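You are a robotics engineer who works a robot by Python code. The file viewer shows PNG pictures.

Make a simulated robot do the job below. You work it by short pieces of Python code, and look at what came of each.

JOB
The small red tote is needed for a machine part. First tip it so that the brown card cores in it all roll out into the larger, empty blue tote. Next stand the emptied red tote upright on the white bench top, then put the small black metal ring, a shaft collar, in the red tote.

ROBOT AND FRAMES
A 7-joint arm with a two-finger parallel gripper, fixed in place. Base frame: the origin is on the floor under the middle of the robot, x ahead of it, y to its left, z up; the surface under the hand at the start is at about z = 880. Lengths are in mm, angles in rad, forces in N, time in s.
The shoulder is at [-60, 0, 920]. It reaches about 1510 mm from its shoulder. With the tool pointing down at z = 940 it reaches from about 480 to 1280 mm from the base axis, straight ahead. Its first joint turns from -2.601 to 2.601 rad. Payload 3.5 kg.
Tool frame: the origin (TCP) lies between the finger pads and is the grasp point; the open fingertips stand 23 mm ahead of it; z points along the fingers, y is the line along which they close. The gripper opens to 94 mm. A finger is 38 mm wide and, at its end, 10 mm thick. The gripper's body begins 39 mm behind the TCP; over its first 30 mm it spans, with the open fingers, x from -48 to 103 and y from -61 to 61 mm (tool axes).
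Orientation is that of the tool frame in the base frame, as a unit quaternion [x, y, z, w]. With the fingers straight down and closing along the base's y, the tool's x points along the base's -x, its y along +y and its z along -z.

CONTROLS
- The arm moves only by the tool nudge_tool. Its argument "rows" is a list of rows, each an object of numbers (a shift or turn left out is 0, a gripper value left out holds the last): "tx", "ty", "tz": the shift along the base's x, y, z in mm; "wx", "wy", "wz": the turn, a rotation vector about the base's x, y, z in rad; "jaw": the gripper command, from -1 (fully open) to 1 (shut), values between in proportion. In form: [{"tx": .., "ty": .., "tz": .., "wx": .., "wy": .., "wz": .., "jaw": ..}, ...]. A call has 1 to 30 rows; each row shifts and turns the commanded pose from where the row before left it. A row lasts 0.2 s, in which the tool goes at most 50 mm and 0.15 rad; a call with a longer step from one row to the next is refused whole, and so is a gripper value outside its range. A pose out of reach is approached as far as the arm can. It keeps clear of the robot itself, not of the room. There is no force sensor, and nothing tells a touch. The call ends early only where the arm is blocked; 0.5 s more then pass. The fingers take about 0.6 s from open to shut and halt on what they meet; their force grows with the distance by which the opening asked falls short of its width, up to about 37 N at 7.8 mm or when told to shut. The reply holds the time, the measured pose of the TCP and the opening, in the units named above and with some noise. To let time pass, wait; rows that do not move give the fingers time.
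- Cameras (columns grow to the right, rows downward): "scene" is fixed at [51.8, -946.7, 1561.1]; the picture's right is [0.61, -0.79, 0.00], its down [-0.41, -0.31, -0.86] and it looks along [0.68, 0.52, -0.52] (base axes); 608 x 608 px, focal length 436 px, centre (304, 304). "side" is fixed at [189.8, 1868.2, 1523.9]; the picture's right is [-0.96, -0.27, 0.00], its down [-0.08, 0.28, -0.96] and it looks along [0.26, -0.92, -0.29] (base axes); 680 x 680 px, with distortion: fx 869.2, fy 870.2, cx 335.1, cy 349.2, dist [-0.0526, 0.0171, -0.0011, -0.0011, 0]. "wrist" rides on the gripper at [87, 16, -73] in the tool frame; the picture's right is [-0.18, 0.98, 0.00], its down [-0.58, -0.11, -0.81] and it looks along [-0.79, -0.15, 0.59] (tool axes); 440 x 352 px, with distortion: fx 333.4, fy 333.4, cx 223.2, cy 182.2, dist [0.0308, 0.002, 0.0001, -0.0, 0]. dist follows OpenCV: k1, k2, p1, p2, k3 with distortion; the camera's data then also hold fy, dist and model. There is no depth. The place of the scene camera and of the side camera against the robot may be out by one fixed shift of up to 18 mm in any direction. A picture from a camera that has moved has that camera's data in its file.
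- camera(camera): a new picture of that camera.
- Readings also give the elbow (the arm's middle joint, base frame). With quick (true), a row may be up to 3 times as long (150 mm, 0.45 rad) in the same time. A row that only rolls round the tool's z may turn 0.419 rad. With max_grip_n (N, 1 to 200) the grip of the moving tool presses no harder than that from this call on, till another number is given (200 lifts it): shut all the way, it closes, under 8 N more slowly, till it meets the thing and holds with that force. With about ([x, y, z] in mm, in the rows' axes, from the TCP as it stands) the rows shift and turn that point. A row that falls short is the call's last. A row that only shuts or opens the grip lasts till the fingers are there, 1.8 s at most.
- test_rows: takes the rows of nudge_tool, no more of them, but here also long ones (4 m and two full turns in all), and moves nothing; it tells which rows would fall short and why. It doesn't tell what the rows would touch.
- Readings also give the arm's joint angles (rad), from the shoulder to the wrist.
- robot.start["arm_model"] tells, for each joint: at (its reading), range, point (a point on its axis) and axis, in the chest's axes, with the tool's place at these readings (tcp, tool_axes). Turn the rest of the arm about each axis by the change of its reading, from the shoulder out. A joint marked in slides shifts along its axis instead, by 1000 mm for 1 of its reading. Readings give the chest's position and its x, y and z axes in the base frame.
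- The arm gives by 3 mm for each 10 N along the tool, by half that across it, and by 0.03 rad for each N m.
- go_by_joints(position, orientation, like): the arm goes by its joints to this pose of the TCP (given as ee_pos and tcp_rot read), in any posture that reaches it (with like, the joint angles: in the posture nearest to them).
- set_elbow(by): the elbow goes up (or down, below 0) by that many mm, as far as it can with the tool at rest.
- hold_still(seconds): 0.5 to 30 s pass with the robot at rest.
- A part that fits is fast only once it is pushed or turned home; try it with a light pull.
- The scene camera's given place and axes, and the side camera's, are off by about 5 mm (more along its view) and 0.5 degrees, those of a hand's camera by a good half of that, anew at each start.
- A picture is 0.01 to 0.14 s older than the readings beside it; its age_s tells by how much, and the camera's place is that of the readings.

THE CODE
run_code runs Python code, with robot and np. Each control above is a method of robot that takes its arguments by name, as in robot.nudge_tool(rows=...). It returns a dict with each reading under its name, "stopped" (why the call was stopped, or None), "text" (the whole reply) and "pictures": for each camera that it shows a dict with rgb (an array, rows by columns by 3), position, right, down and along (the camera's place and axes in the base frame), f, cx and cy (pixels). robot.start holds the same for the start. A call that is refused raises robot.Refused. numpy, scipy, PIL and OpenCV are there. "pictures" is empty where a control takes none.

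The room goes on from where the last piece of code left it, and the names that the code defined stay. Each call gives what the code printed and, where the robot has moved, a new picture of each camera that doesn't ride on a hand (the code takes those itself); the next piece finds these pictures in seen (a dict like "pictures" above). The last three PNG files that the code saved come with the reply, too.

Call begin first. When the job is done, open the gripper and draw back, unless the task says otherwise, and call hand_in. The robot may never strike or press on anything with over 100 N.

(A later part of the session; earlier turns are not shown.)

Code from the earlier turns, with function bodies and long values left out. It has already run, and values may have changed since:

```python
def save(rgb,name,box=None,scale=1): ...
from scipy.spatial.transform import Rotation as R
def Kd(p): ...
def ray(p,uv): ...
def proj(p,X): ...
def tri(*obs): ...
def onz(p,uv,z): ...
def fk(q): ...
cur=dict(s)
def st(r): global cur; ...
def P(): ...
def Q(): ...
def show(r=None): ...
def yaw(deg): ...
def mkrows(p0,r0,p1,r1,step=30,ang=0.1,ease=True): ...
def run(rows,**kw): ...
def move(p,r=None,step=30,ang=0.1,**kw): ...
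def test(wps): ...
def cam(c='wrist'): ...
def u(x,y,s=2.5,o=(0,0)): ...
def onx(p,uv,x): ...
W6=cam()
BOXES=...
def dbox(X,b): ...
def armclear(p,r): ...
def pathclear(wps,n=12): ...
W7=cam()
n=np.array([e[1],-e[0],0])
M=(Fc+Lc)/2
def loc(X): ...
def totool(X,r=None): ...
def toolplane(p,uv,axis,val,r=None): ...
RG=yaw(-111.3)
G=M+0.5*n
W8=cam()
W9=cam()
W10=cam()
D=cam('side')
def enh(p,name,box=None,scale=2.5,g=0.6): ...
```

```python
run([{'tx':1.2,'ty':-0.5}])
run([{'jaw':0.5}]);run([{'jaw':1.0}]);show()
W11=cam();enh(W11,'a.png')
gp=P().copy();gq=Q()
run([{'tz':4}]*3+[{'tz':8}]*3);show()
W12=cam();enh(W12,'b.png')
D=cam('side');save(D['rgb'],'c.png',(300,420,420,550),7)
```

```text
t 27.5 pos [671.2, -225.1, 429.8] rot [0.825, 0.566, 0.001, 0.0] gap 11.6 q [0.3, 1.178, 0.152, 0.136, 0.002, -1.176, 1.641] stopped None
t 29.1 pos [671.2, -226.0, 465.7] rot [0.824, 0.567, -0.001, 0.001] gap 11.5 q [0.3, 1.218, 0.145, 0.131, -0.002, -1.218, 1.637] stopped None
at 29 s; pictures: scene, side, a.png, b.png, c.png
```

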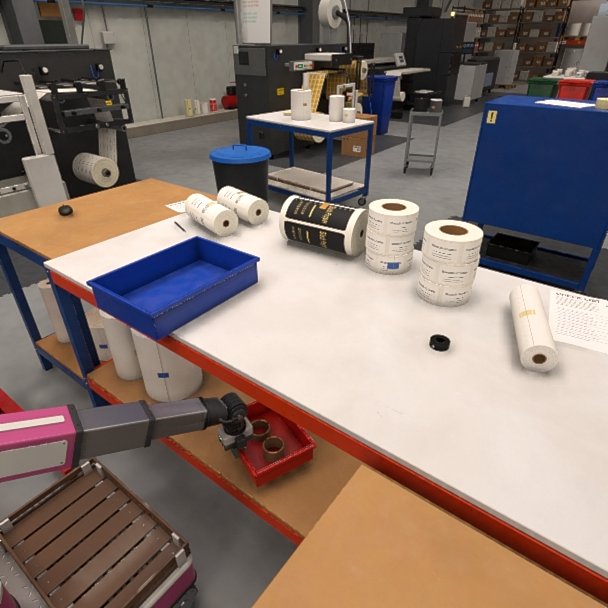

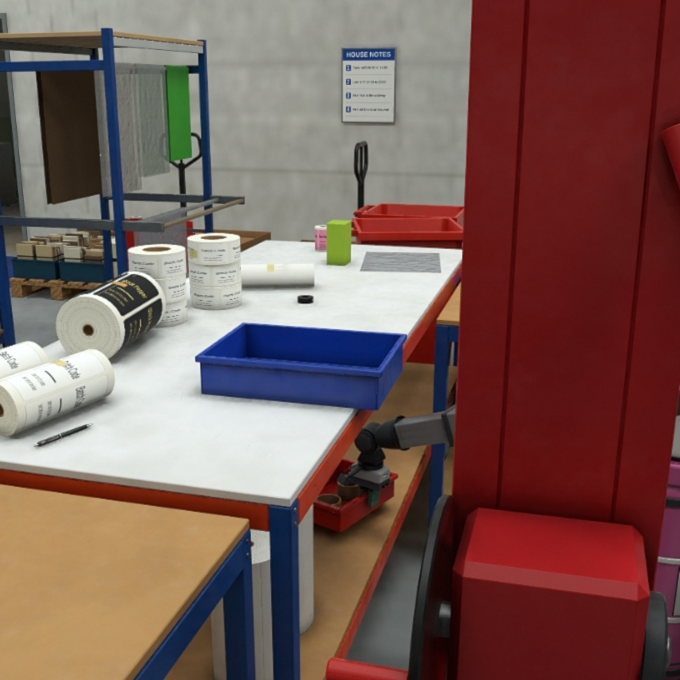

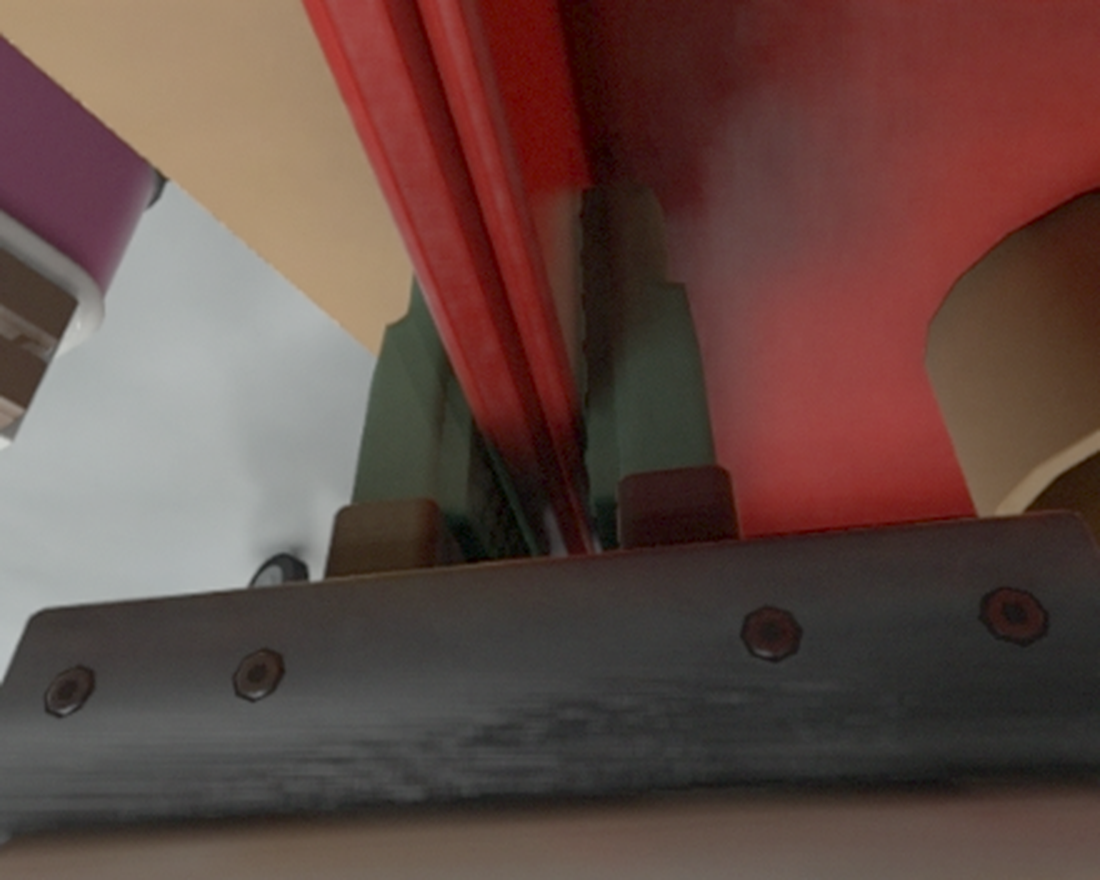

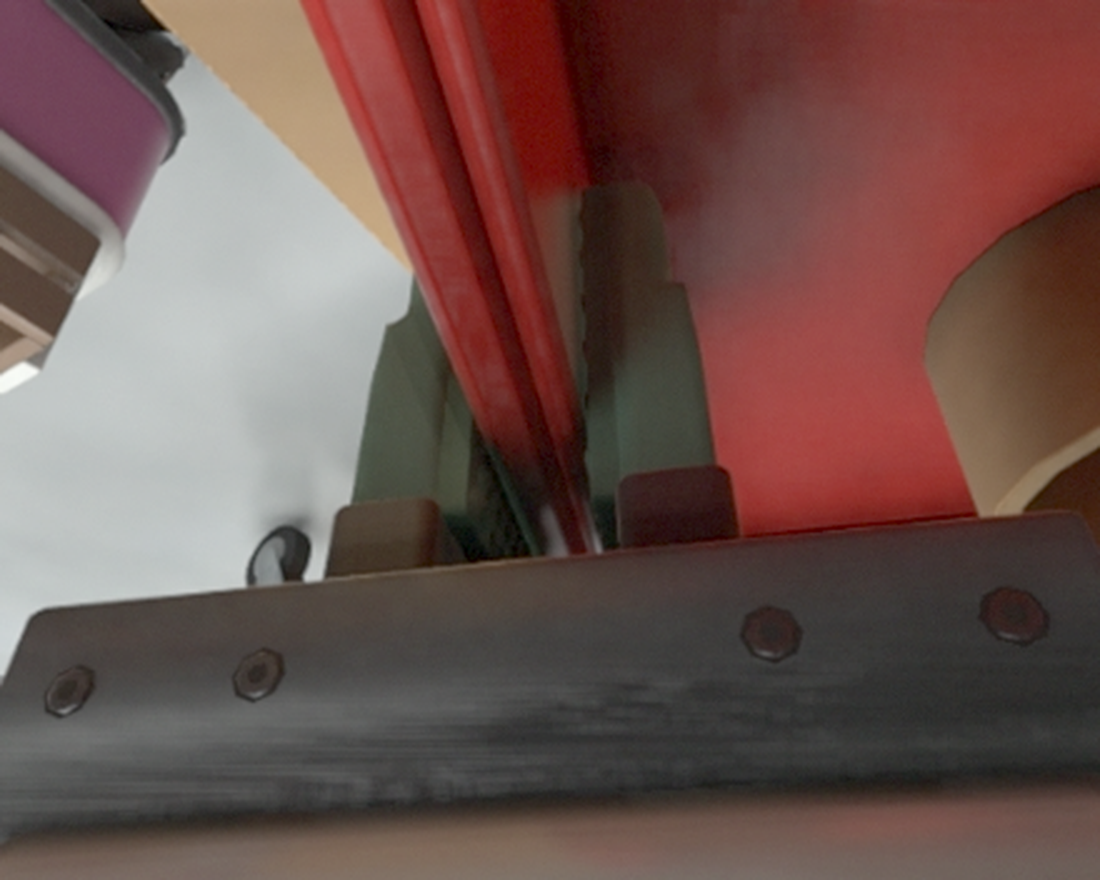

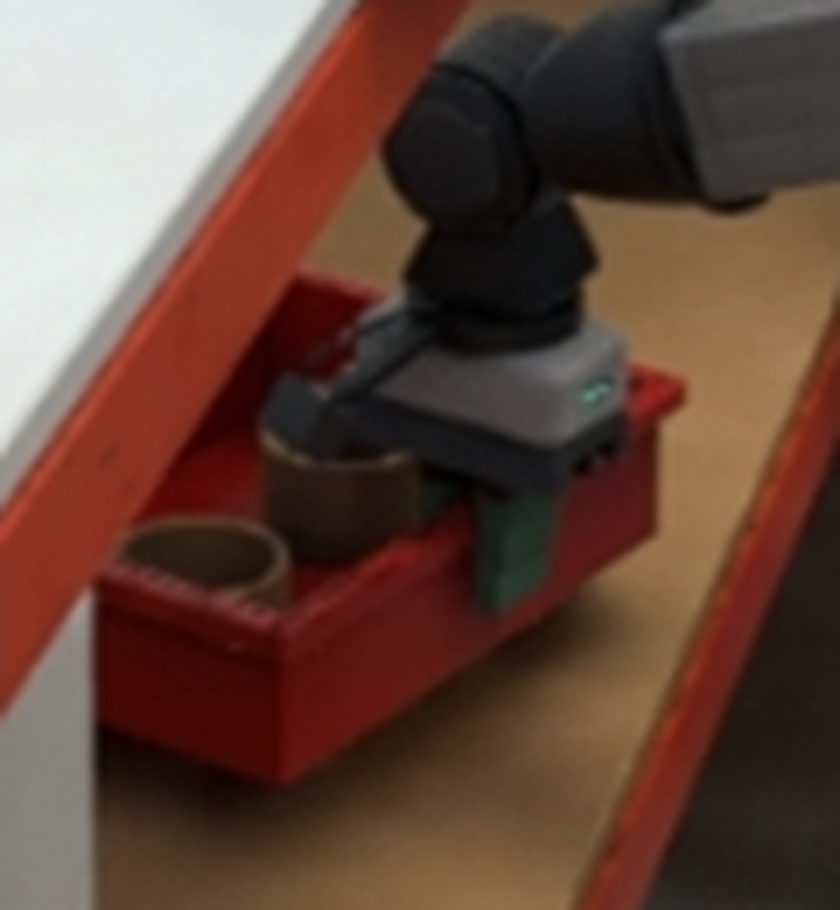

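```python
BOXES['cart']=([-400,-270,0],[430,270,360])
gx,gy,gz=np.meshgrid(np.linspace(-138,138,9),np.linspace(-8,208,7),np.linspace(-22,49,3))
TOTE=np.c_[gx.ravel(),gy.ravel(),gz.ravel()]
def toteclear(p,r):
    X=np.array(p)+r.apply(TOTE);return {k:round(float(dbox(X,b).min())) for k,b in BOXES.items()}
def pathclear2(wps,n=15):
    p,r=P(),Q()
    for p1,r1 in wps:
        p1=np.array(p1,float);w=(r1*r.inv()).as_rotvec();o1={};o2={}
        for k in np.linspace(0,1,n):
            pp,rr=p+(p1-p)*k,R.from_rotvec(w*k)*r
            for kk,v in armclear(pp,rr).items(): o1[kk]=min(o1.get(kk,1e9),v)
            for kk,v in toteclear(pp,rr).items(): o2[kk]=min(o2.get(kk,1e9),v)
        print(p1,'arm',o1,'tote',o2);p,r=p1,r1
wps=[([520,-290,475],yaw(-105)),([330,-410,500],yaw(-95)),([330,-410,965],yaw(-95)),([640,-330,1000],yaw(-95))]
pathclear2(wps);test(wps)
```

```text
[ 520. -290.  475.] arm {'bench': 72, 'blue': 125, 'brown': 331, 'shelf': 193, 'cart': 242} tote {'bench': 311, 'blue': 389, 'brown': 222, 'shelf': 31, 'cart': 107}
[ 330. -410.  500.] arm {'bench': 118, 'blue': 199, 'brown': 212, 'shelf': 215, 'cart': 240} tote {'bench': 290, 'blue': 389, 'brown': 114, 'shelf': 41, 'cart': 78}
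[ 330. -410.  965.] arm {'bench': 207, 'blue': 294, 'brown': 210, 'shelf': 333, 'cart': 282} tote {'bench': 47, 'blue': 205, 'brown': 114, 'shelf': 81, 'cart': 91}
[ 640. -330. 1000.] arm {'bench': 193, 'blue': 152, 'brown': 340, 'shelf': 637, 'cart': 532} tote {'bench': 39, 'blue': 107, 'brown': 136, 'shelf': 533, 'cart': 556}
every row is in reach
at 29 s; pictures: scene, side
```

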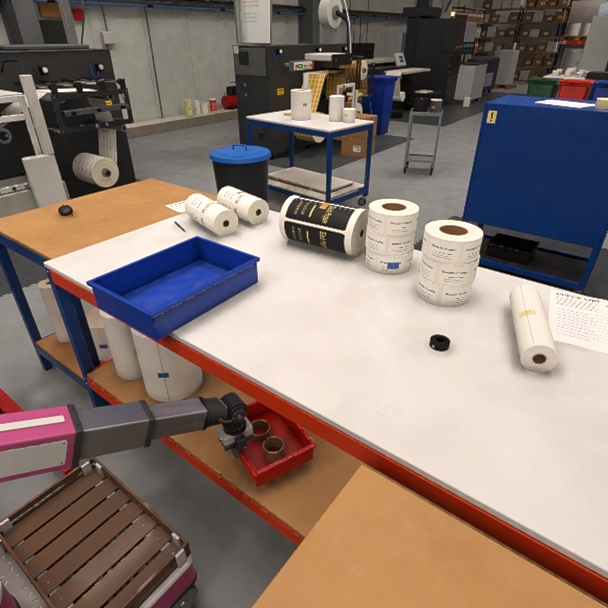

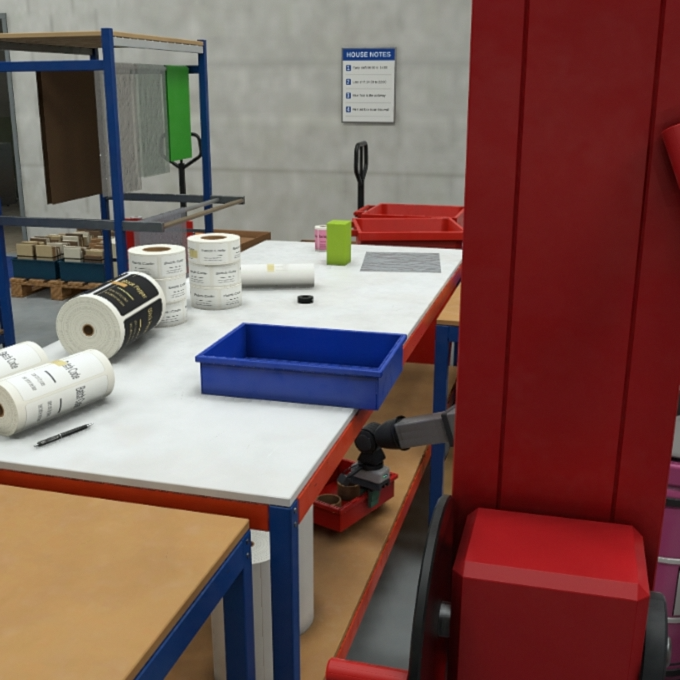

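```python
move(*wps[0],step=16) and move(*wps[1],step=18)
W=cam();enh(W,'a.png',None,2)
```

```text
t 32.2 pos [521.0, -289.1, 474.6] rot [0.793, 0.609, -0.001, 0.0] gap 11.5 q [0.463, 1.173, 0.089, 0.075, -0.003, -1.175, 1.372] stopped None
t 35.8 pos [327.3, -410.6, 501.5] rot [0.738, 0.675, 0.002, -0.001] gap 11.5 q [0.813, 1.161, 0.045, 0.031, 0.003, -1.161, 0.845] stopped None
at 36 s; pictures: scene, side, a.png
```

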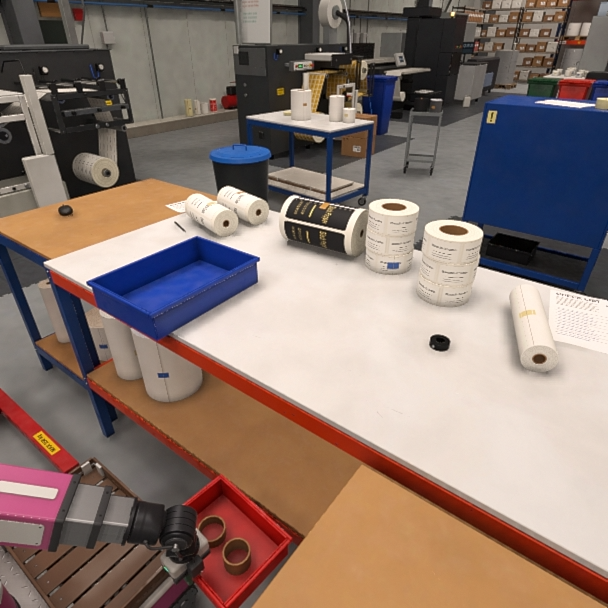

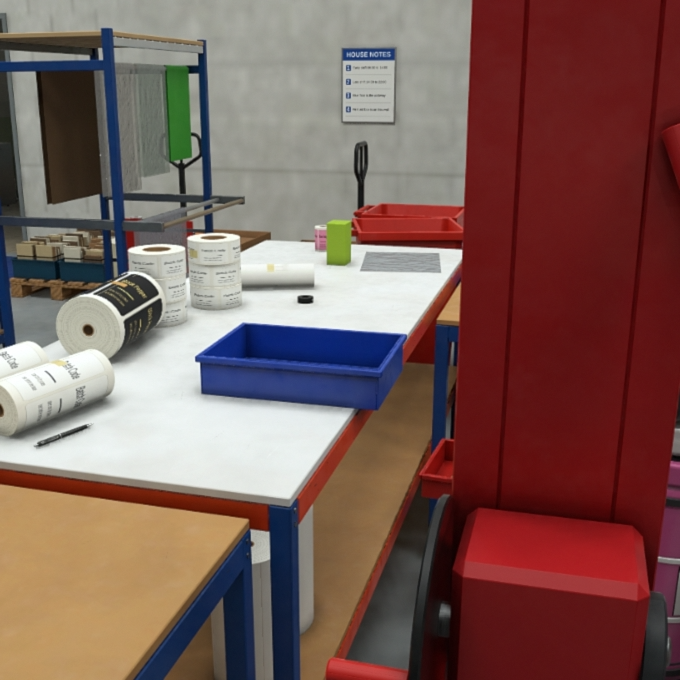

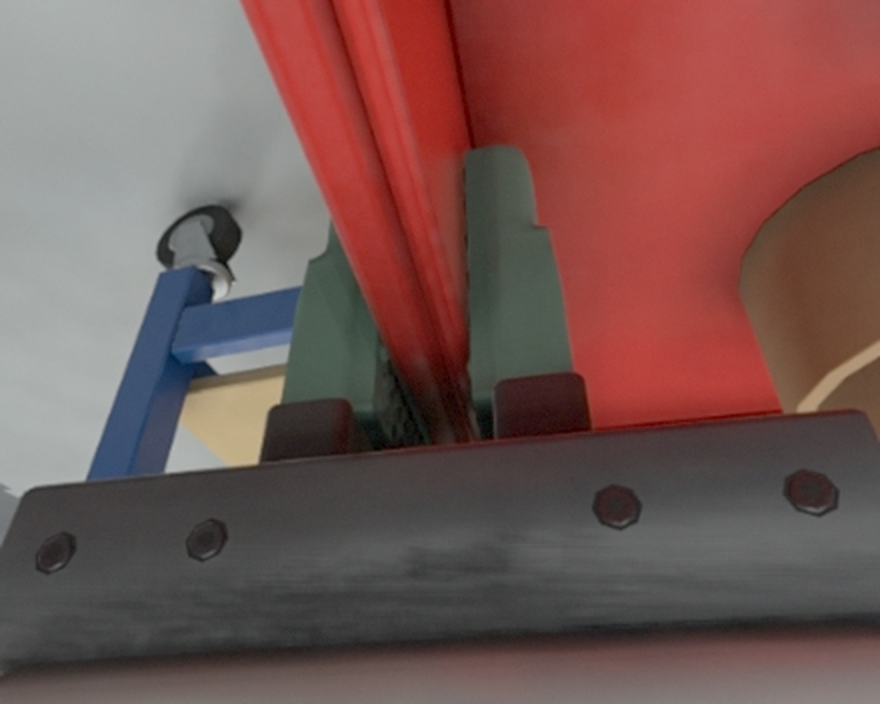

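```python
Sx=seen['scene']
print('trolley edge',onz(Sx,(362,465),837),onz(Sx,(254,607),837))
print('tote corners',onz(Sx,(220,475),520),onz(Sx,(292,540),520))
if onz(Sx,(254,607),837)[1]<-640:
    move([330,-410,760],yaw(-95),step=22) and move(*wps[2],step=20)
```

```text
trolley edge [ 581.312 -685.471  837.   ] [ 262.995 -689.91   837.   ]
tote corners [ 541.219 -272.934  520.   ] [ 519.625 -549.885  520.   ]
t 39.0 pos [332.1, -410.4, 759.0] rot [0.738, 0.675, 0.003, 0.0] gap 11.5 q [0.806, 1.592, 0.019, 0.007, 0.002, -1.59, 0.853] stopped None
t 42.0 pos [331.6, -409.9, 963.8] rot [0.737, 0.675, -0.003, -0.001] gap 11.5 q [0.806, 1.937, 0.038, 0.028, -0.007, -1.937, 0.85] stopped None
at 42 s; pictures: scene, side
```

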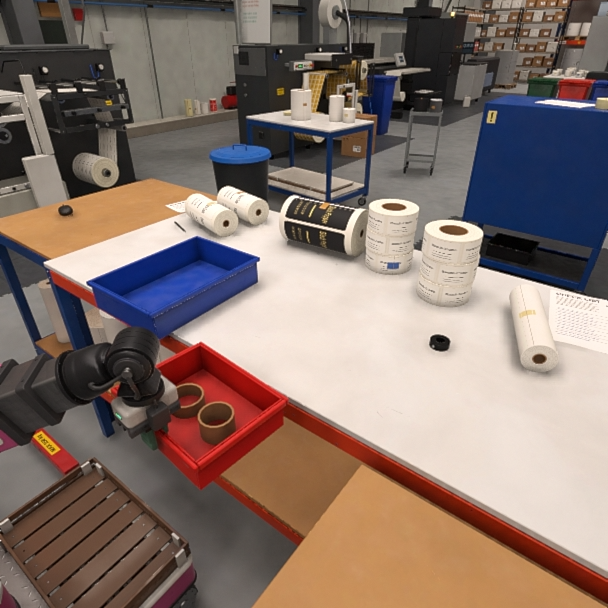

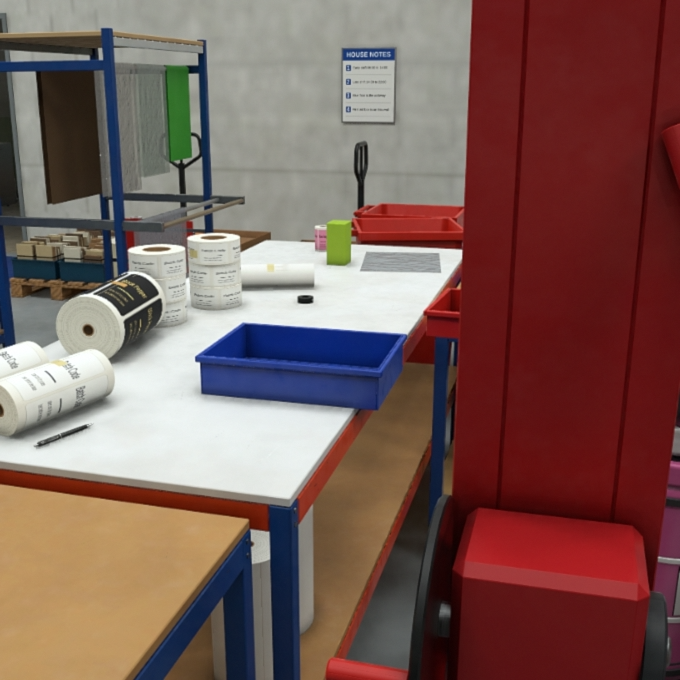

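```python
Sx=seen['scene'];Dx=seen['side']
# camera offset check with the held tote's corners
for tp,uv in [((135,205,-20),(200,342)),((-135,205,-20),(287,398)),((-135,-6,-20),(196,469))]:
    X=P()+Q().apply(tp);print(X,proj(Sx,X),uv,onz(Sx,uv,X[2])-X)
print('blue d',tri((Sx,(153,317)),(Dx,(407,335))))
BOXES['blue']=([545,-105,880],[972,240,975])
BOXES['bench']=([596,-1700,808],[1500,665,886])
LIP=np.array([-135,100,-20.])
def pourpose(th,ly=85,lx=758):
    r=R.from_euler('x',th,degrees=True)*yaw(-90)
    p=np.array([lx,ly,980.])-r.apply(LIP)
    while toteclear(p,r)['blue']<20 or armclear(p,r)['blue']<20: p[2]+=2
    return p,r
PP={th:pourpose(th) for th in range(0,151,10)}
for th,(p,r) in PP.items(): print(th,p,'lip',p+r.apply(LIP),'wrist',p-172*r.apply([0,0,1]))
wps=[([480,-380,1000],yaw(-92)),([658,-300,1050],yaw(-90)),([658,220,1050],yaw(-90))]+[PP[t] for t in range(10,151,10)]
test(wps)
pathclear2(wps[:4])
```

```text
[ 547.755 -293.338  982.251] [207.94  342.966] (200, 342) [-8.385 16.982  0.   ]
[ 524.092 -562.298  983.081] [295.141 400.163] (287, 398) [-4.844 15.832  0.   ]
[ 313.907 -543.802  984.248] [202.746 469.138] (196, 469) [-6.319  8.616  0.   ]
blue d (array([555.509, -73.43 , 959.985]), [1.2, 1.2])
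0 [ 658.  220. 1044.] lip [ 758.   85. 1064.] wrist [ 658.  220. 1216.]
10 [ 658.     221.422 1067.746] lip [ 758.   85. 1064.] wrist [ 658.     191.555 1237.133]
20 [ 658.     218.699 1089.379] lip [ 758.   85. 1062.] wrist [ 658.     159.871 1251.006]
30 [ 658.     211.913 1106.179] lip [ 758.   85. 1056.] wrist [ 658.     125.913 1255.136]
40 [ 658.     201.272 1121.455] lip [ 758.   85. 1050.] wrist [ 658.      90.712 1253.215]
50 [ 658.     187.097 1132.56 ] lip [ 758.   85. 1042.] wrist [ 658.      55.338 1243.12 ]
60 [ 658.     169.821 1138.913] lip [ 758.   85. 1032.] wrist [ 658.      20.864 1224.913]
70 [ 658.     149.967 1142.018] lip [ 758.   85. 1022.] wrist [ 658.     -11.661 1200.846]
80 [ 658.     128.139 1139.476] lip [ 758.   85. 1010.] wrist [ 658.     -41.248 1169.344]
90 [ 658.  105. 1133.] lip [758.  85. 998.] wrist [ 658.  -67. 1133.]
100 [ 658.      81.254 1134.422] lip [758.  85. 998.] wrist [ 658.     -88.133 1104.555]
110 [ 658.      57.621 1141.699] lip [ 758.   85. 1008.] wrist [ 658.    -104.006 1082.871]
120 [ 658.      34.821 1168.913] lip [ 758.   85. 1042.] wrist [ 658.    -114.136 1082.913]
130 [ 658.      13.545 1194.272] lip [ 758.   85. 1078.] wrist [ 658.    -118.215 1083.712]
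140 [ 658.      -5.56  1214.097] lip [ 758.   85. 1112.] wrist [ 658.    -116.12  1082.338]
150 [ 658.     -21.913 1232.821] lip [ 758.   85. 1148.] wrist [ 658.    -107.913 1083.864]
every row is in reach
[ 480. -380. 1000.] arm {'bench': 248, 'blue': 228, 'brown': 340, 'shelf': 672, 'cart': 541} tote {'bench': 38, 'blue': 139, 'brown': 135, 'shelf': 530, 'cart': 554}
[ 658. -300. 1050.] arm {'bench': 215, 'blue': 142, 'brown': 386, 'shelf': 657, 'cart': 541} tote {'bench': 65, 'blue': 63, 'brown': 192, 'shelf': 566, 'cart': 593}
[ 658.  220. 1050.] arm {'bench': 214, 'blue': 112, 'brown': 478, 'shelf': 657, 'cart': 542} tote {'bench': 115, 'blue': 26, 'brown': 297, 'shelf': 616, 'cart': 678}
[ 658.     221.422 1067.746] arm {'bench': 215, 'blue': 112, 'brown': 654, 'shelf': 657, 'cart': 545} tote {'bench': 110, 'blue': 21, 'brown': 781, 'shelf': 611, 'cart': 673}
at 42 s; pictures: scene, side
```

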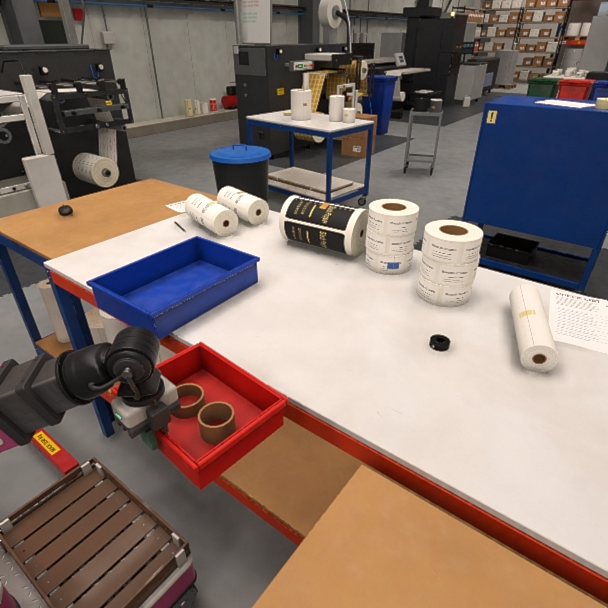

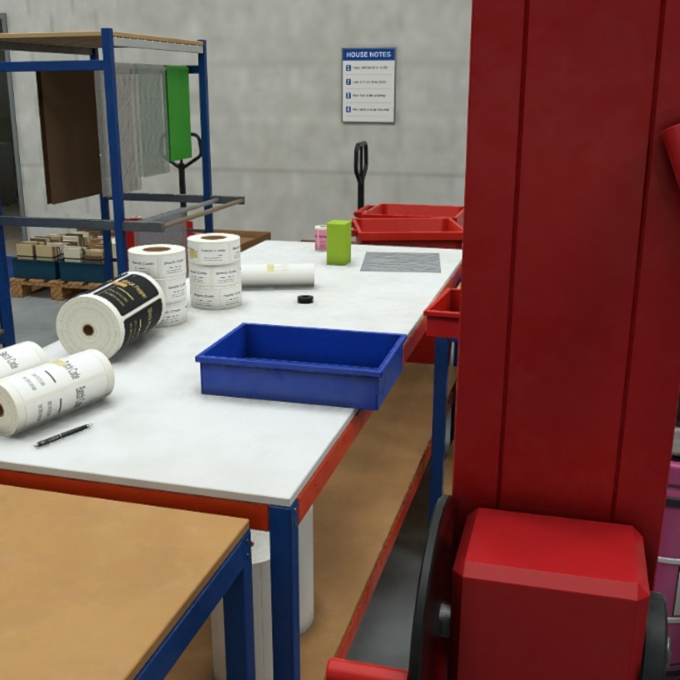

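```python
PP={th:pourpose(th,ly=102,lx=760) for th in range(0,151,5)}
move([480,-380,1000],yaw(-92),step=18) and move([660,-300,1055],yaw(-90),step=18) and move([660,237,1055],yaw(-90),step=22)
W=cam();enh(W,'a.png',None,2)
```

```text
t 44.6 pos [477.5, -378.9, 1000.6] rot [0.718, 0.696, -0.001, -0.001] gap 11.5 q [0.613, 1.937, 0.089, 0.077, -0.003, -1.939, 0.988] stopped None
t 47.6 pos [660.8, -300.2, 1054.5] rot [0.706, 0.708, -0.001, 0.002] gap 11.5 q [0.394, 1.946, 0.155, 0.145, -0.003, -1.941, 1.173] stopped None
t 54.1 pos [660.5, 235.3, 1053.5] rot [0.707, 0.707, 0.002, 0.001] gap 11.5 q [-0.316, 1.957, 0.143, 0.134, 0.002, -1.951, 1.887] stopped None
at 54 s; pictures: scene, side, a.png
```

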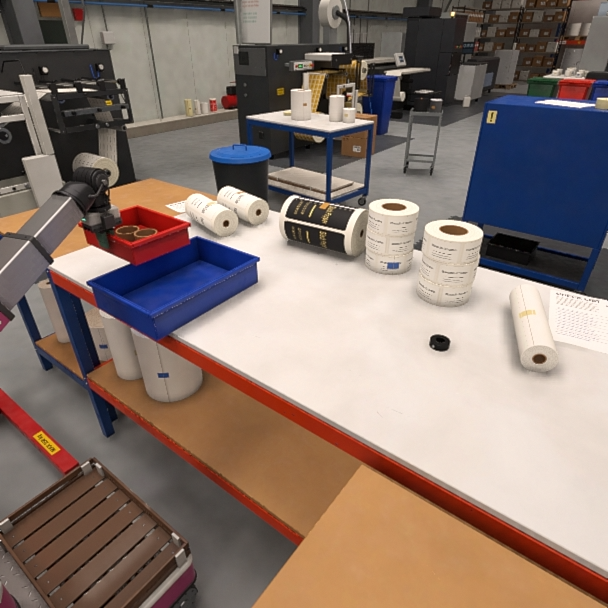

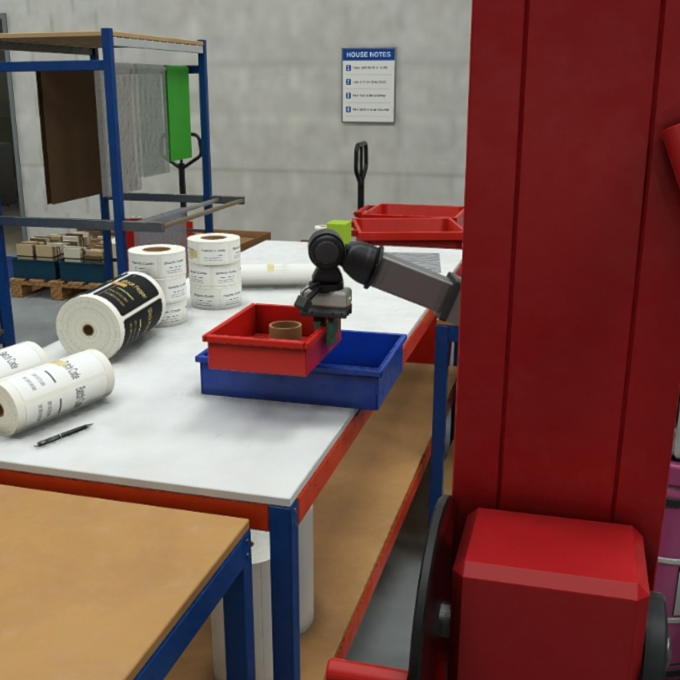

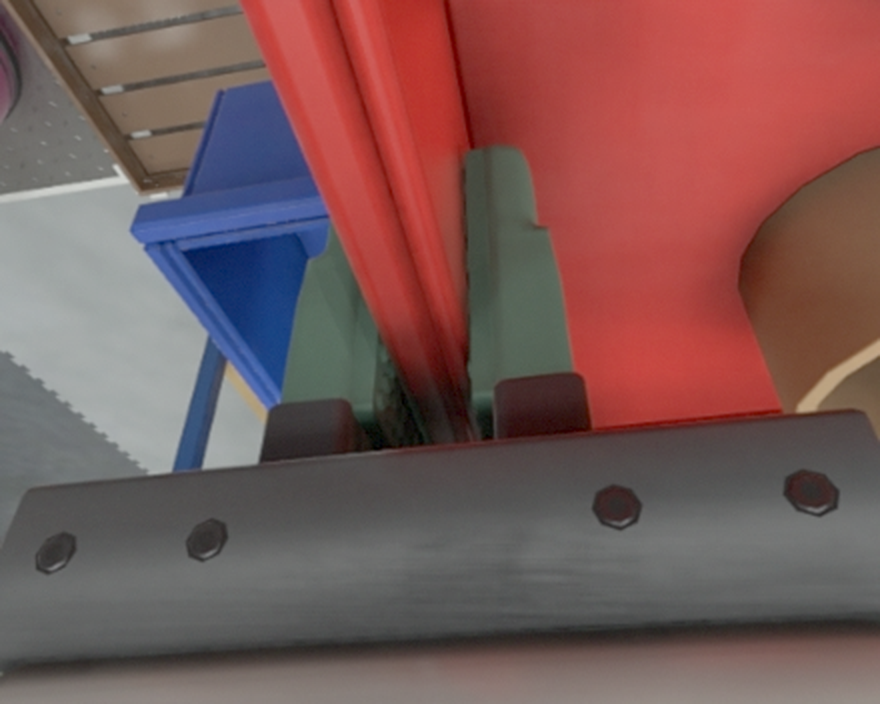

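```python
print([onz(W,u(132,232,2),z) for z in (960,970,980)], onz(W,u(219,92,2),882))
def through(poses,sub=2):
    p,r=P(),Q();rows=[]
    for p1,r1 in poses:
        dp=np.array(p1)-p;w=(r1*r.inv()).as_rotvec()
        rows+=[dict(zip(['tx','ty','tz','wx','wy','wz'],np.r_[dp,w]/sub))]*sub
        p,r=np.array(p1),r1
    ok=run(rows);show();return ok
through([PP[t] for t in range(5,76,5)])
W=cam();enh(W,'a.png',None,2)
S=cam('scene');save(S['rgb'],'b.png',(40,150,300,370),4)
D=cam('side');save(D['rgb'],'c.png',(180,200,460,430),4)
```

```text
[array([547.098, 191.67 , 960.   ]), array([554.841, 199.504, 970.   ]), array([562.583, 207.338, 980.   ])] [561.191 191.26  882.   ]
t 60.4 pos [660.8, 158.4, 1143.3] rot [0.561, 0.56, 0.43, -0.432] gap 11.5 q [0.012, 1.925, 0.119, 0.11, 1.33, -1.674, 1.915] stopped None
at 60 s; pictures: scene, side, a.png, b.png, c.png
```

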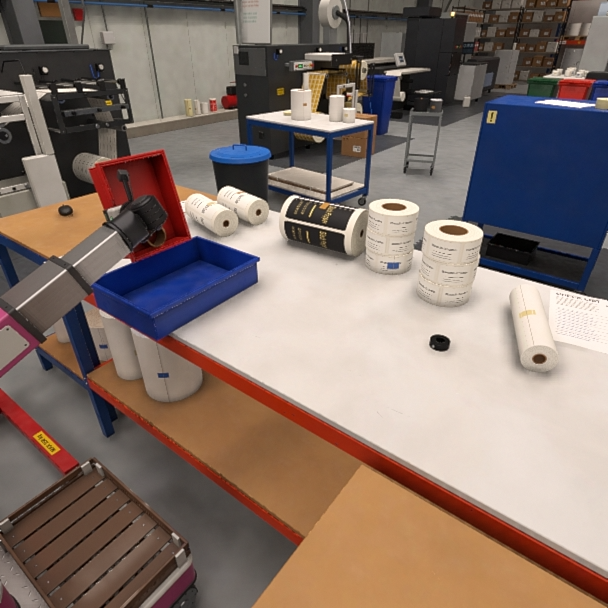

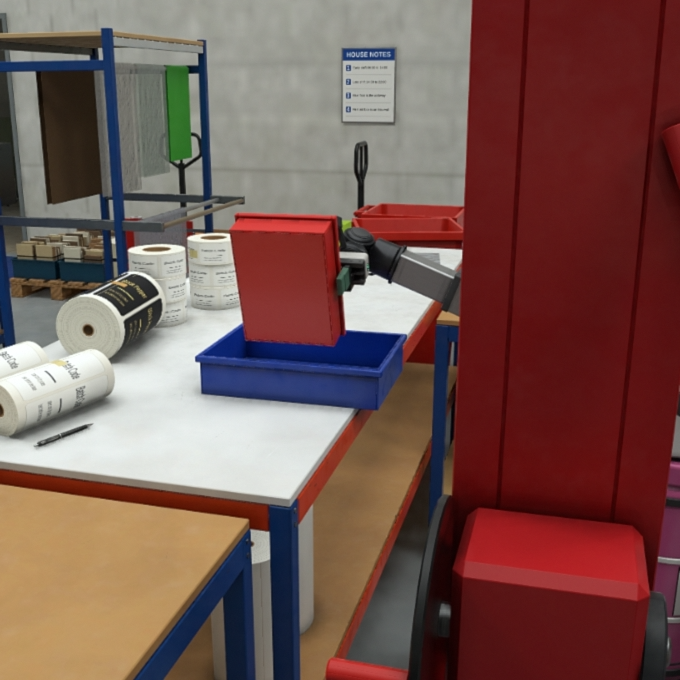

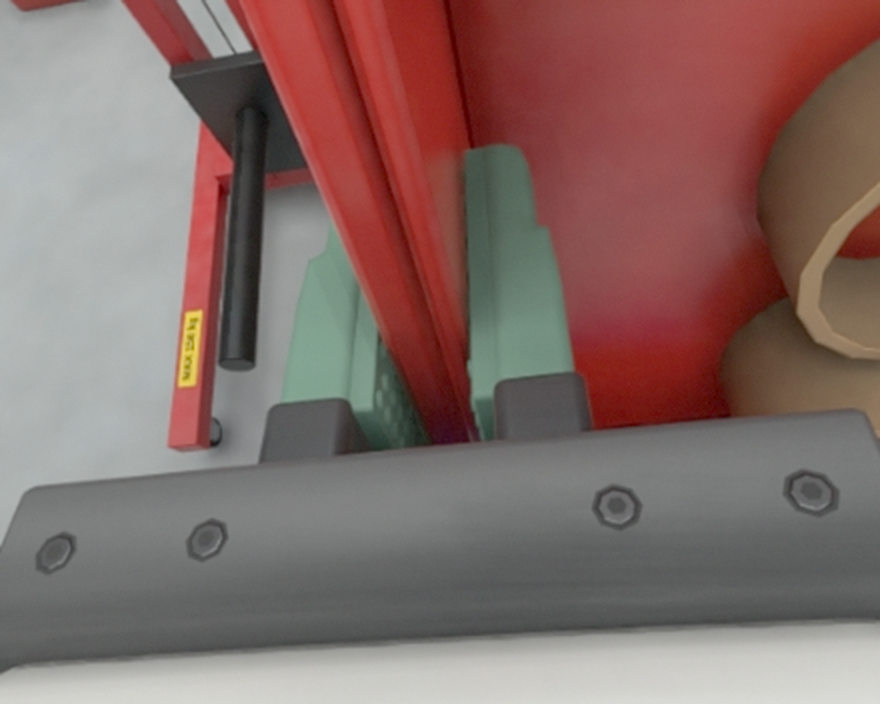

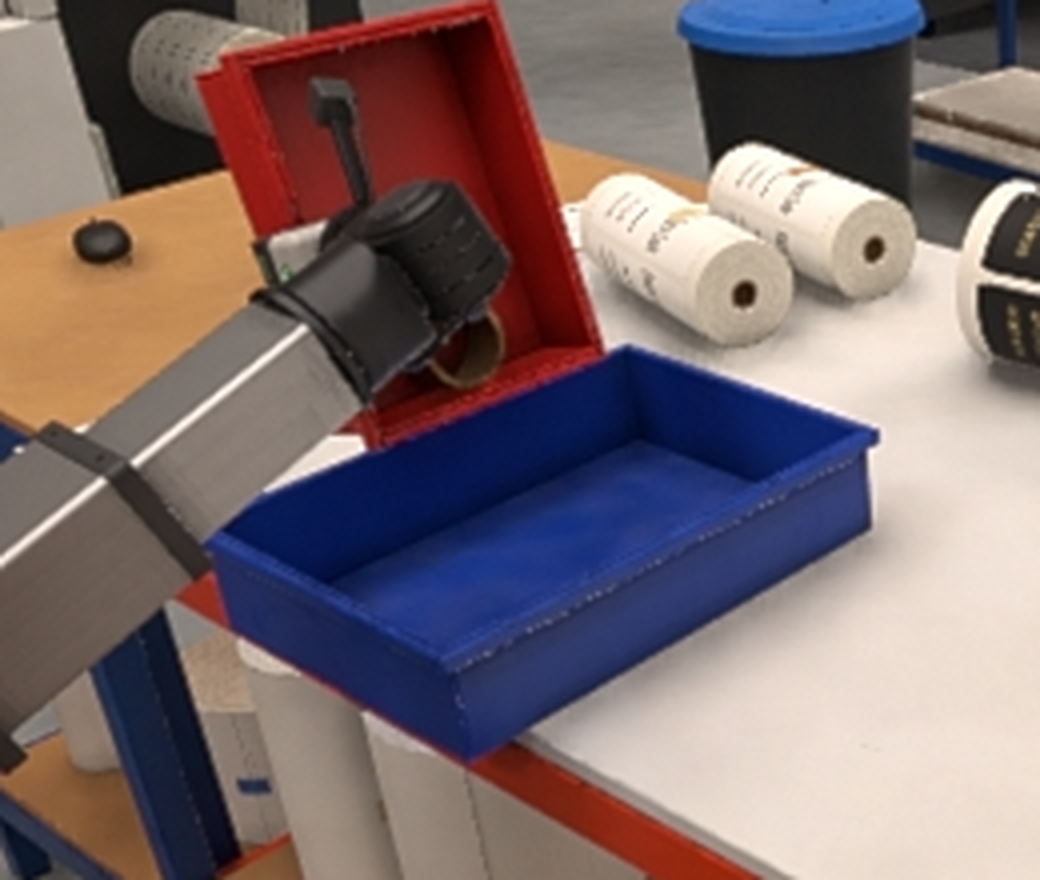

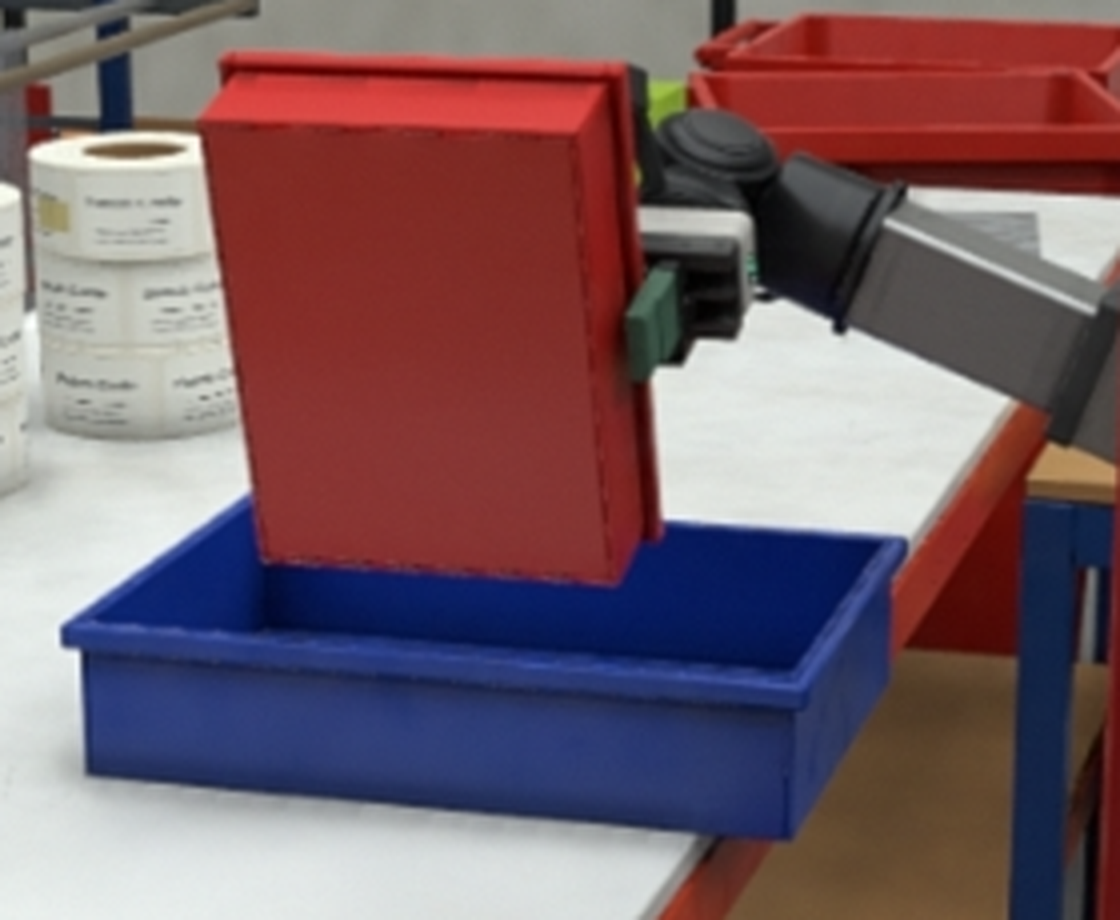

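```python
through([PP[t] for t in range(80,111,5)],sub=3)
W=cam();enh(W,'a.png',None,2)
S=cam('scene');save(S['rgb'],'b.png',(40,150,300,370),4)
D=cam('side');save(D['rgb'],'c.png',(180,200,460,430),4)
```

```text
t 65.1 pos [659.3, 73.4, 1140.6] rot [0.407, 0.406, 0.579, -0.578] gap 11.5 q [0.122, 1.792, 0.106, 0.098, 1.934, -1.606, 1.822] stopped None
at 65 s; pictures: scene, side, a.png, b.png, c.png
```

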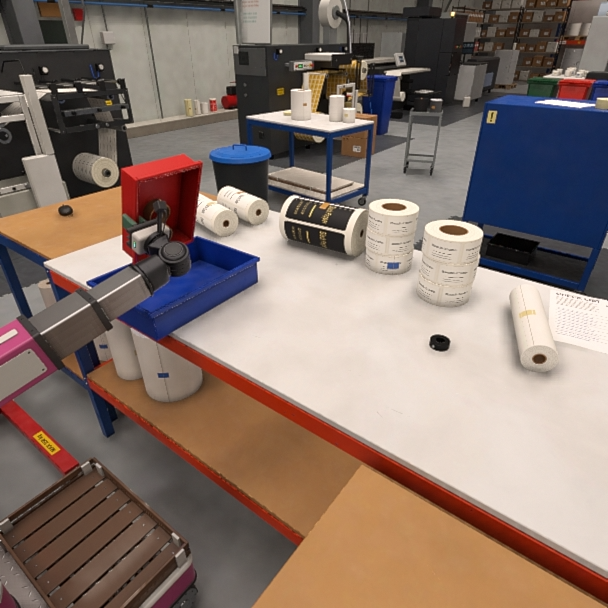

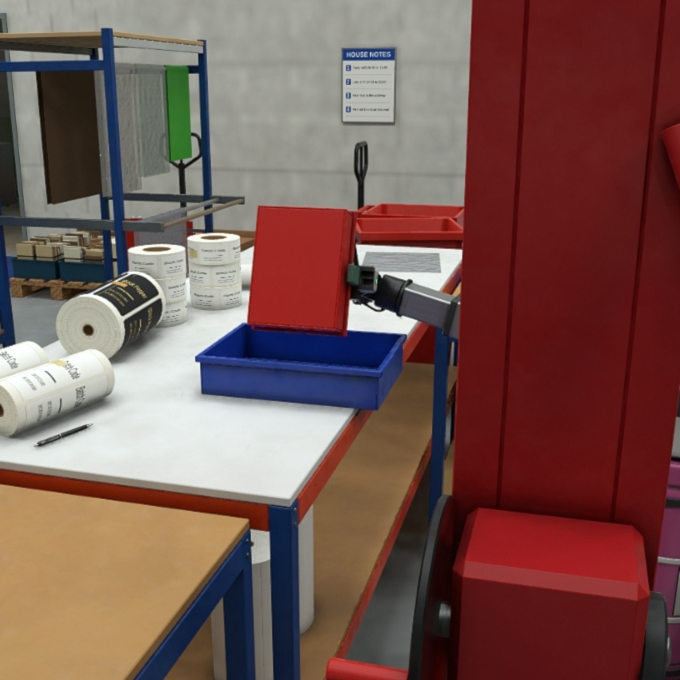

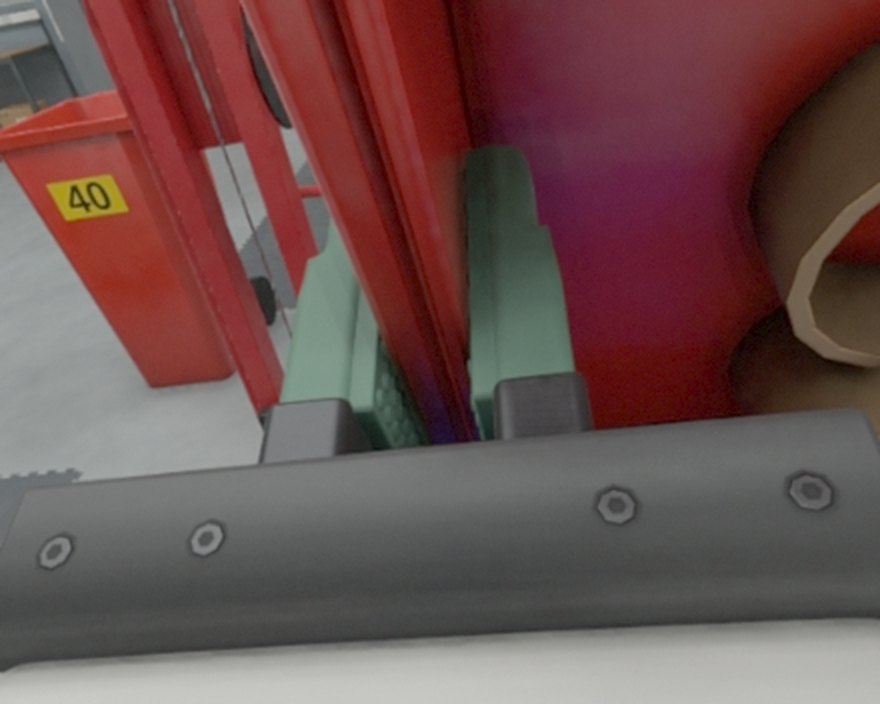

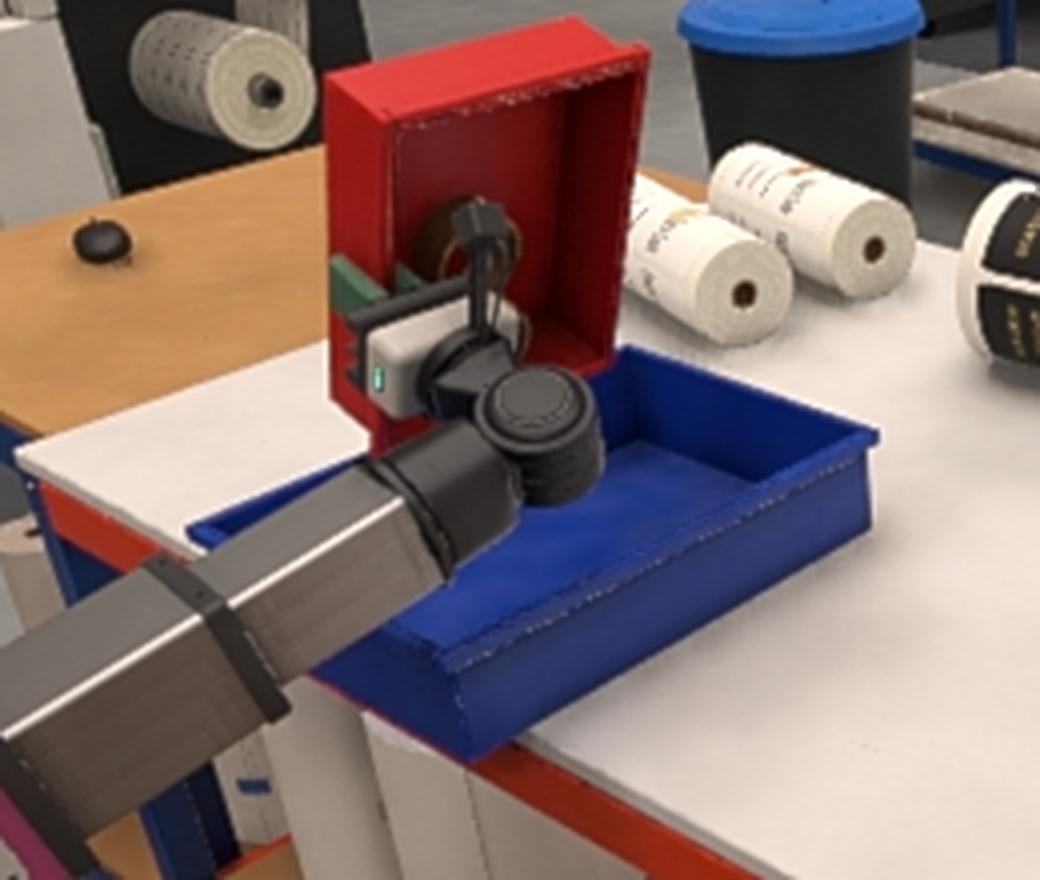

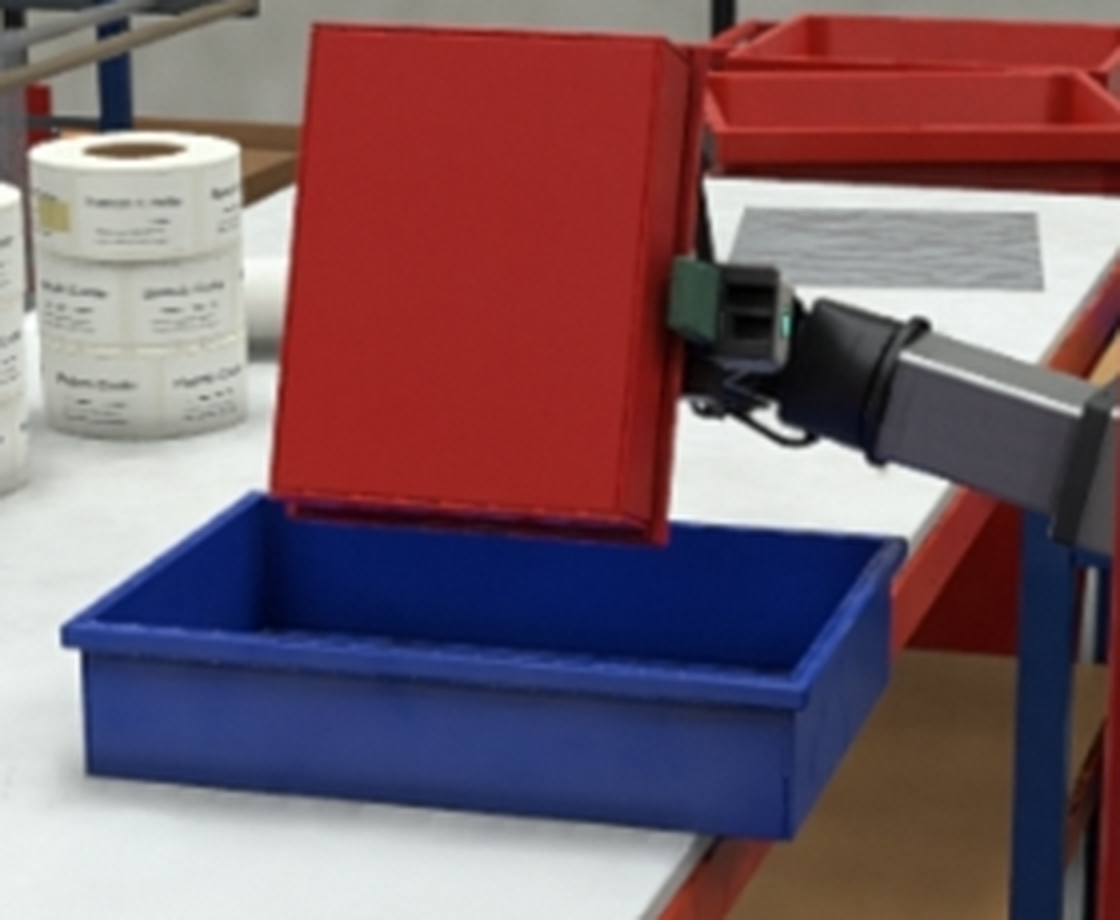

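```python
PP={th:pourpose(th,ly=140,lx=760) for th in range(0,151,5)}
for t in (110,115,120,125,130,135): print(t,PP[t][0],PP[t][0]+PP[t][1].apply(LIP))
move(*PP[110],step=4)
through([PP[t] for t in (115,120,125)],sub=5)
st(robot.hold_still(seconds=1.0))
W=cam();enh(W,'a.png',None,2)
S=cam('scene');save(S['rgb'],'b.png',(40,130,300,350),4)
D=cam('side');save(D['rgb'],'c.png',(180,190,460,420),4)
```

```text
110 [ 660.     112.621 1141.699] [ 760.  140. 1008.]
115 [ 660.     101.073 1156.804] [ 760.  140. 1026.]
120 [ 660.      89.821 1170.913] [ 760.  140. 1044.]
125 [ 660.      78.95  1182.057] [ 760.  140. 1060.]
130 [ 660.      68.545 1194.272] [ 760.  140. 1078.]
135 [ 660.      58.683 1205.602] [ 760.  140. 1096.]
t 67.8 pos [659.1, 112.0, 1141.8] rot [0.407, 0.405, 0.58, -0.578] gap 11.5 q [0.068, 1.794, 0.105, 0.096, 1.925, -1.555, 1.805] stopped None
t 71.8 pos [660.1, 79.4, 1182.3] rot [-0.325, -0.325, -0.627, 0.629] gap 11.5 q [0.084, 1.792, 0.105, 0.096, 2.189, -1.513, 1.803] stopped None
at 73 s; pictures: scene, side, a.png, b.png, c.png
```

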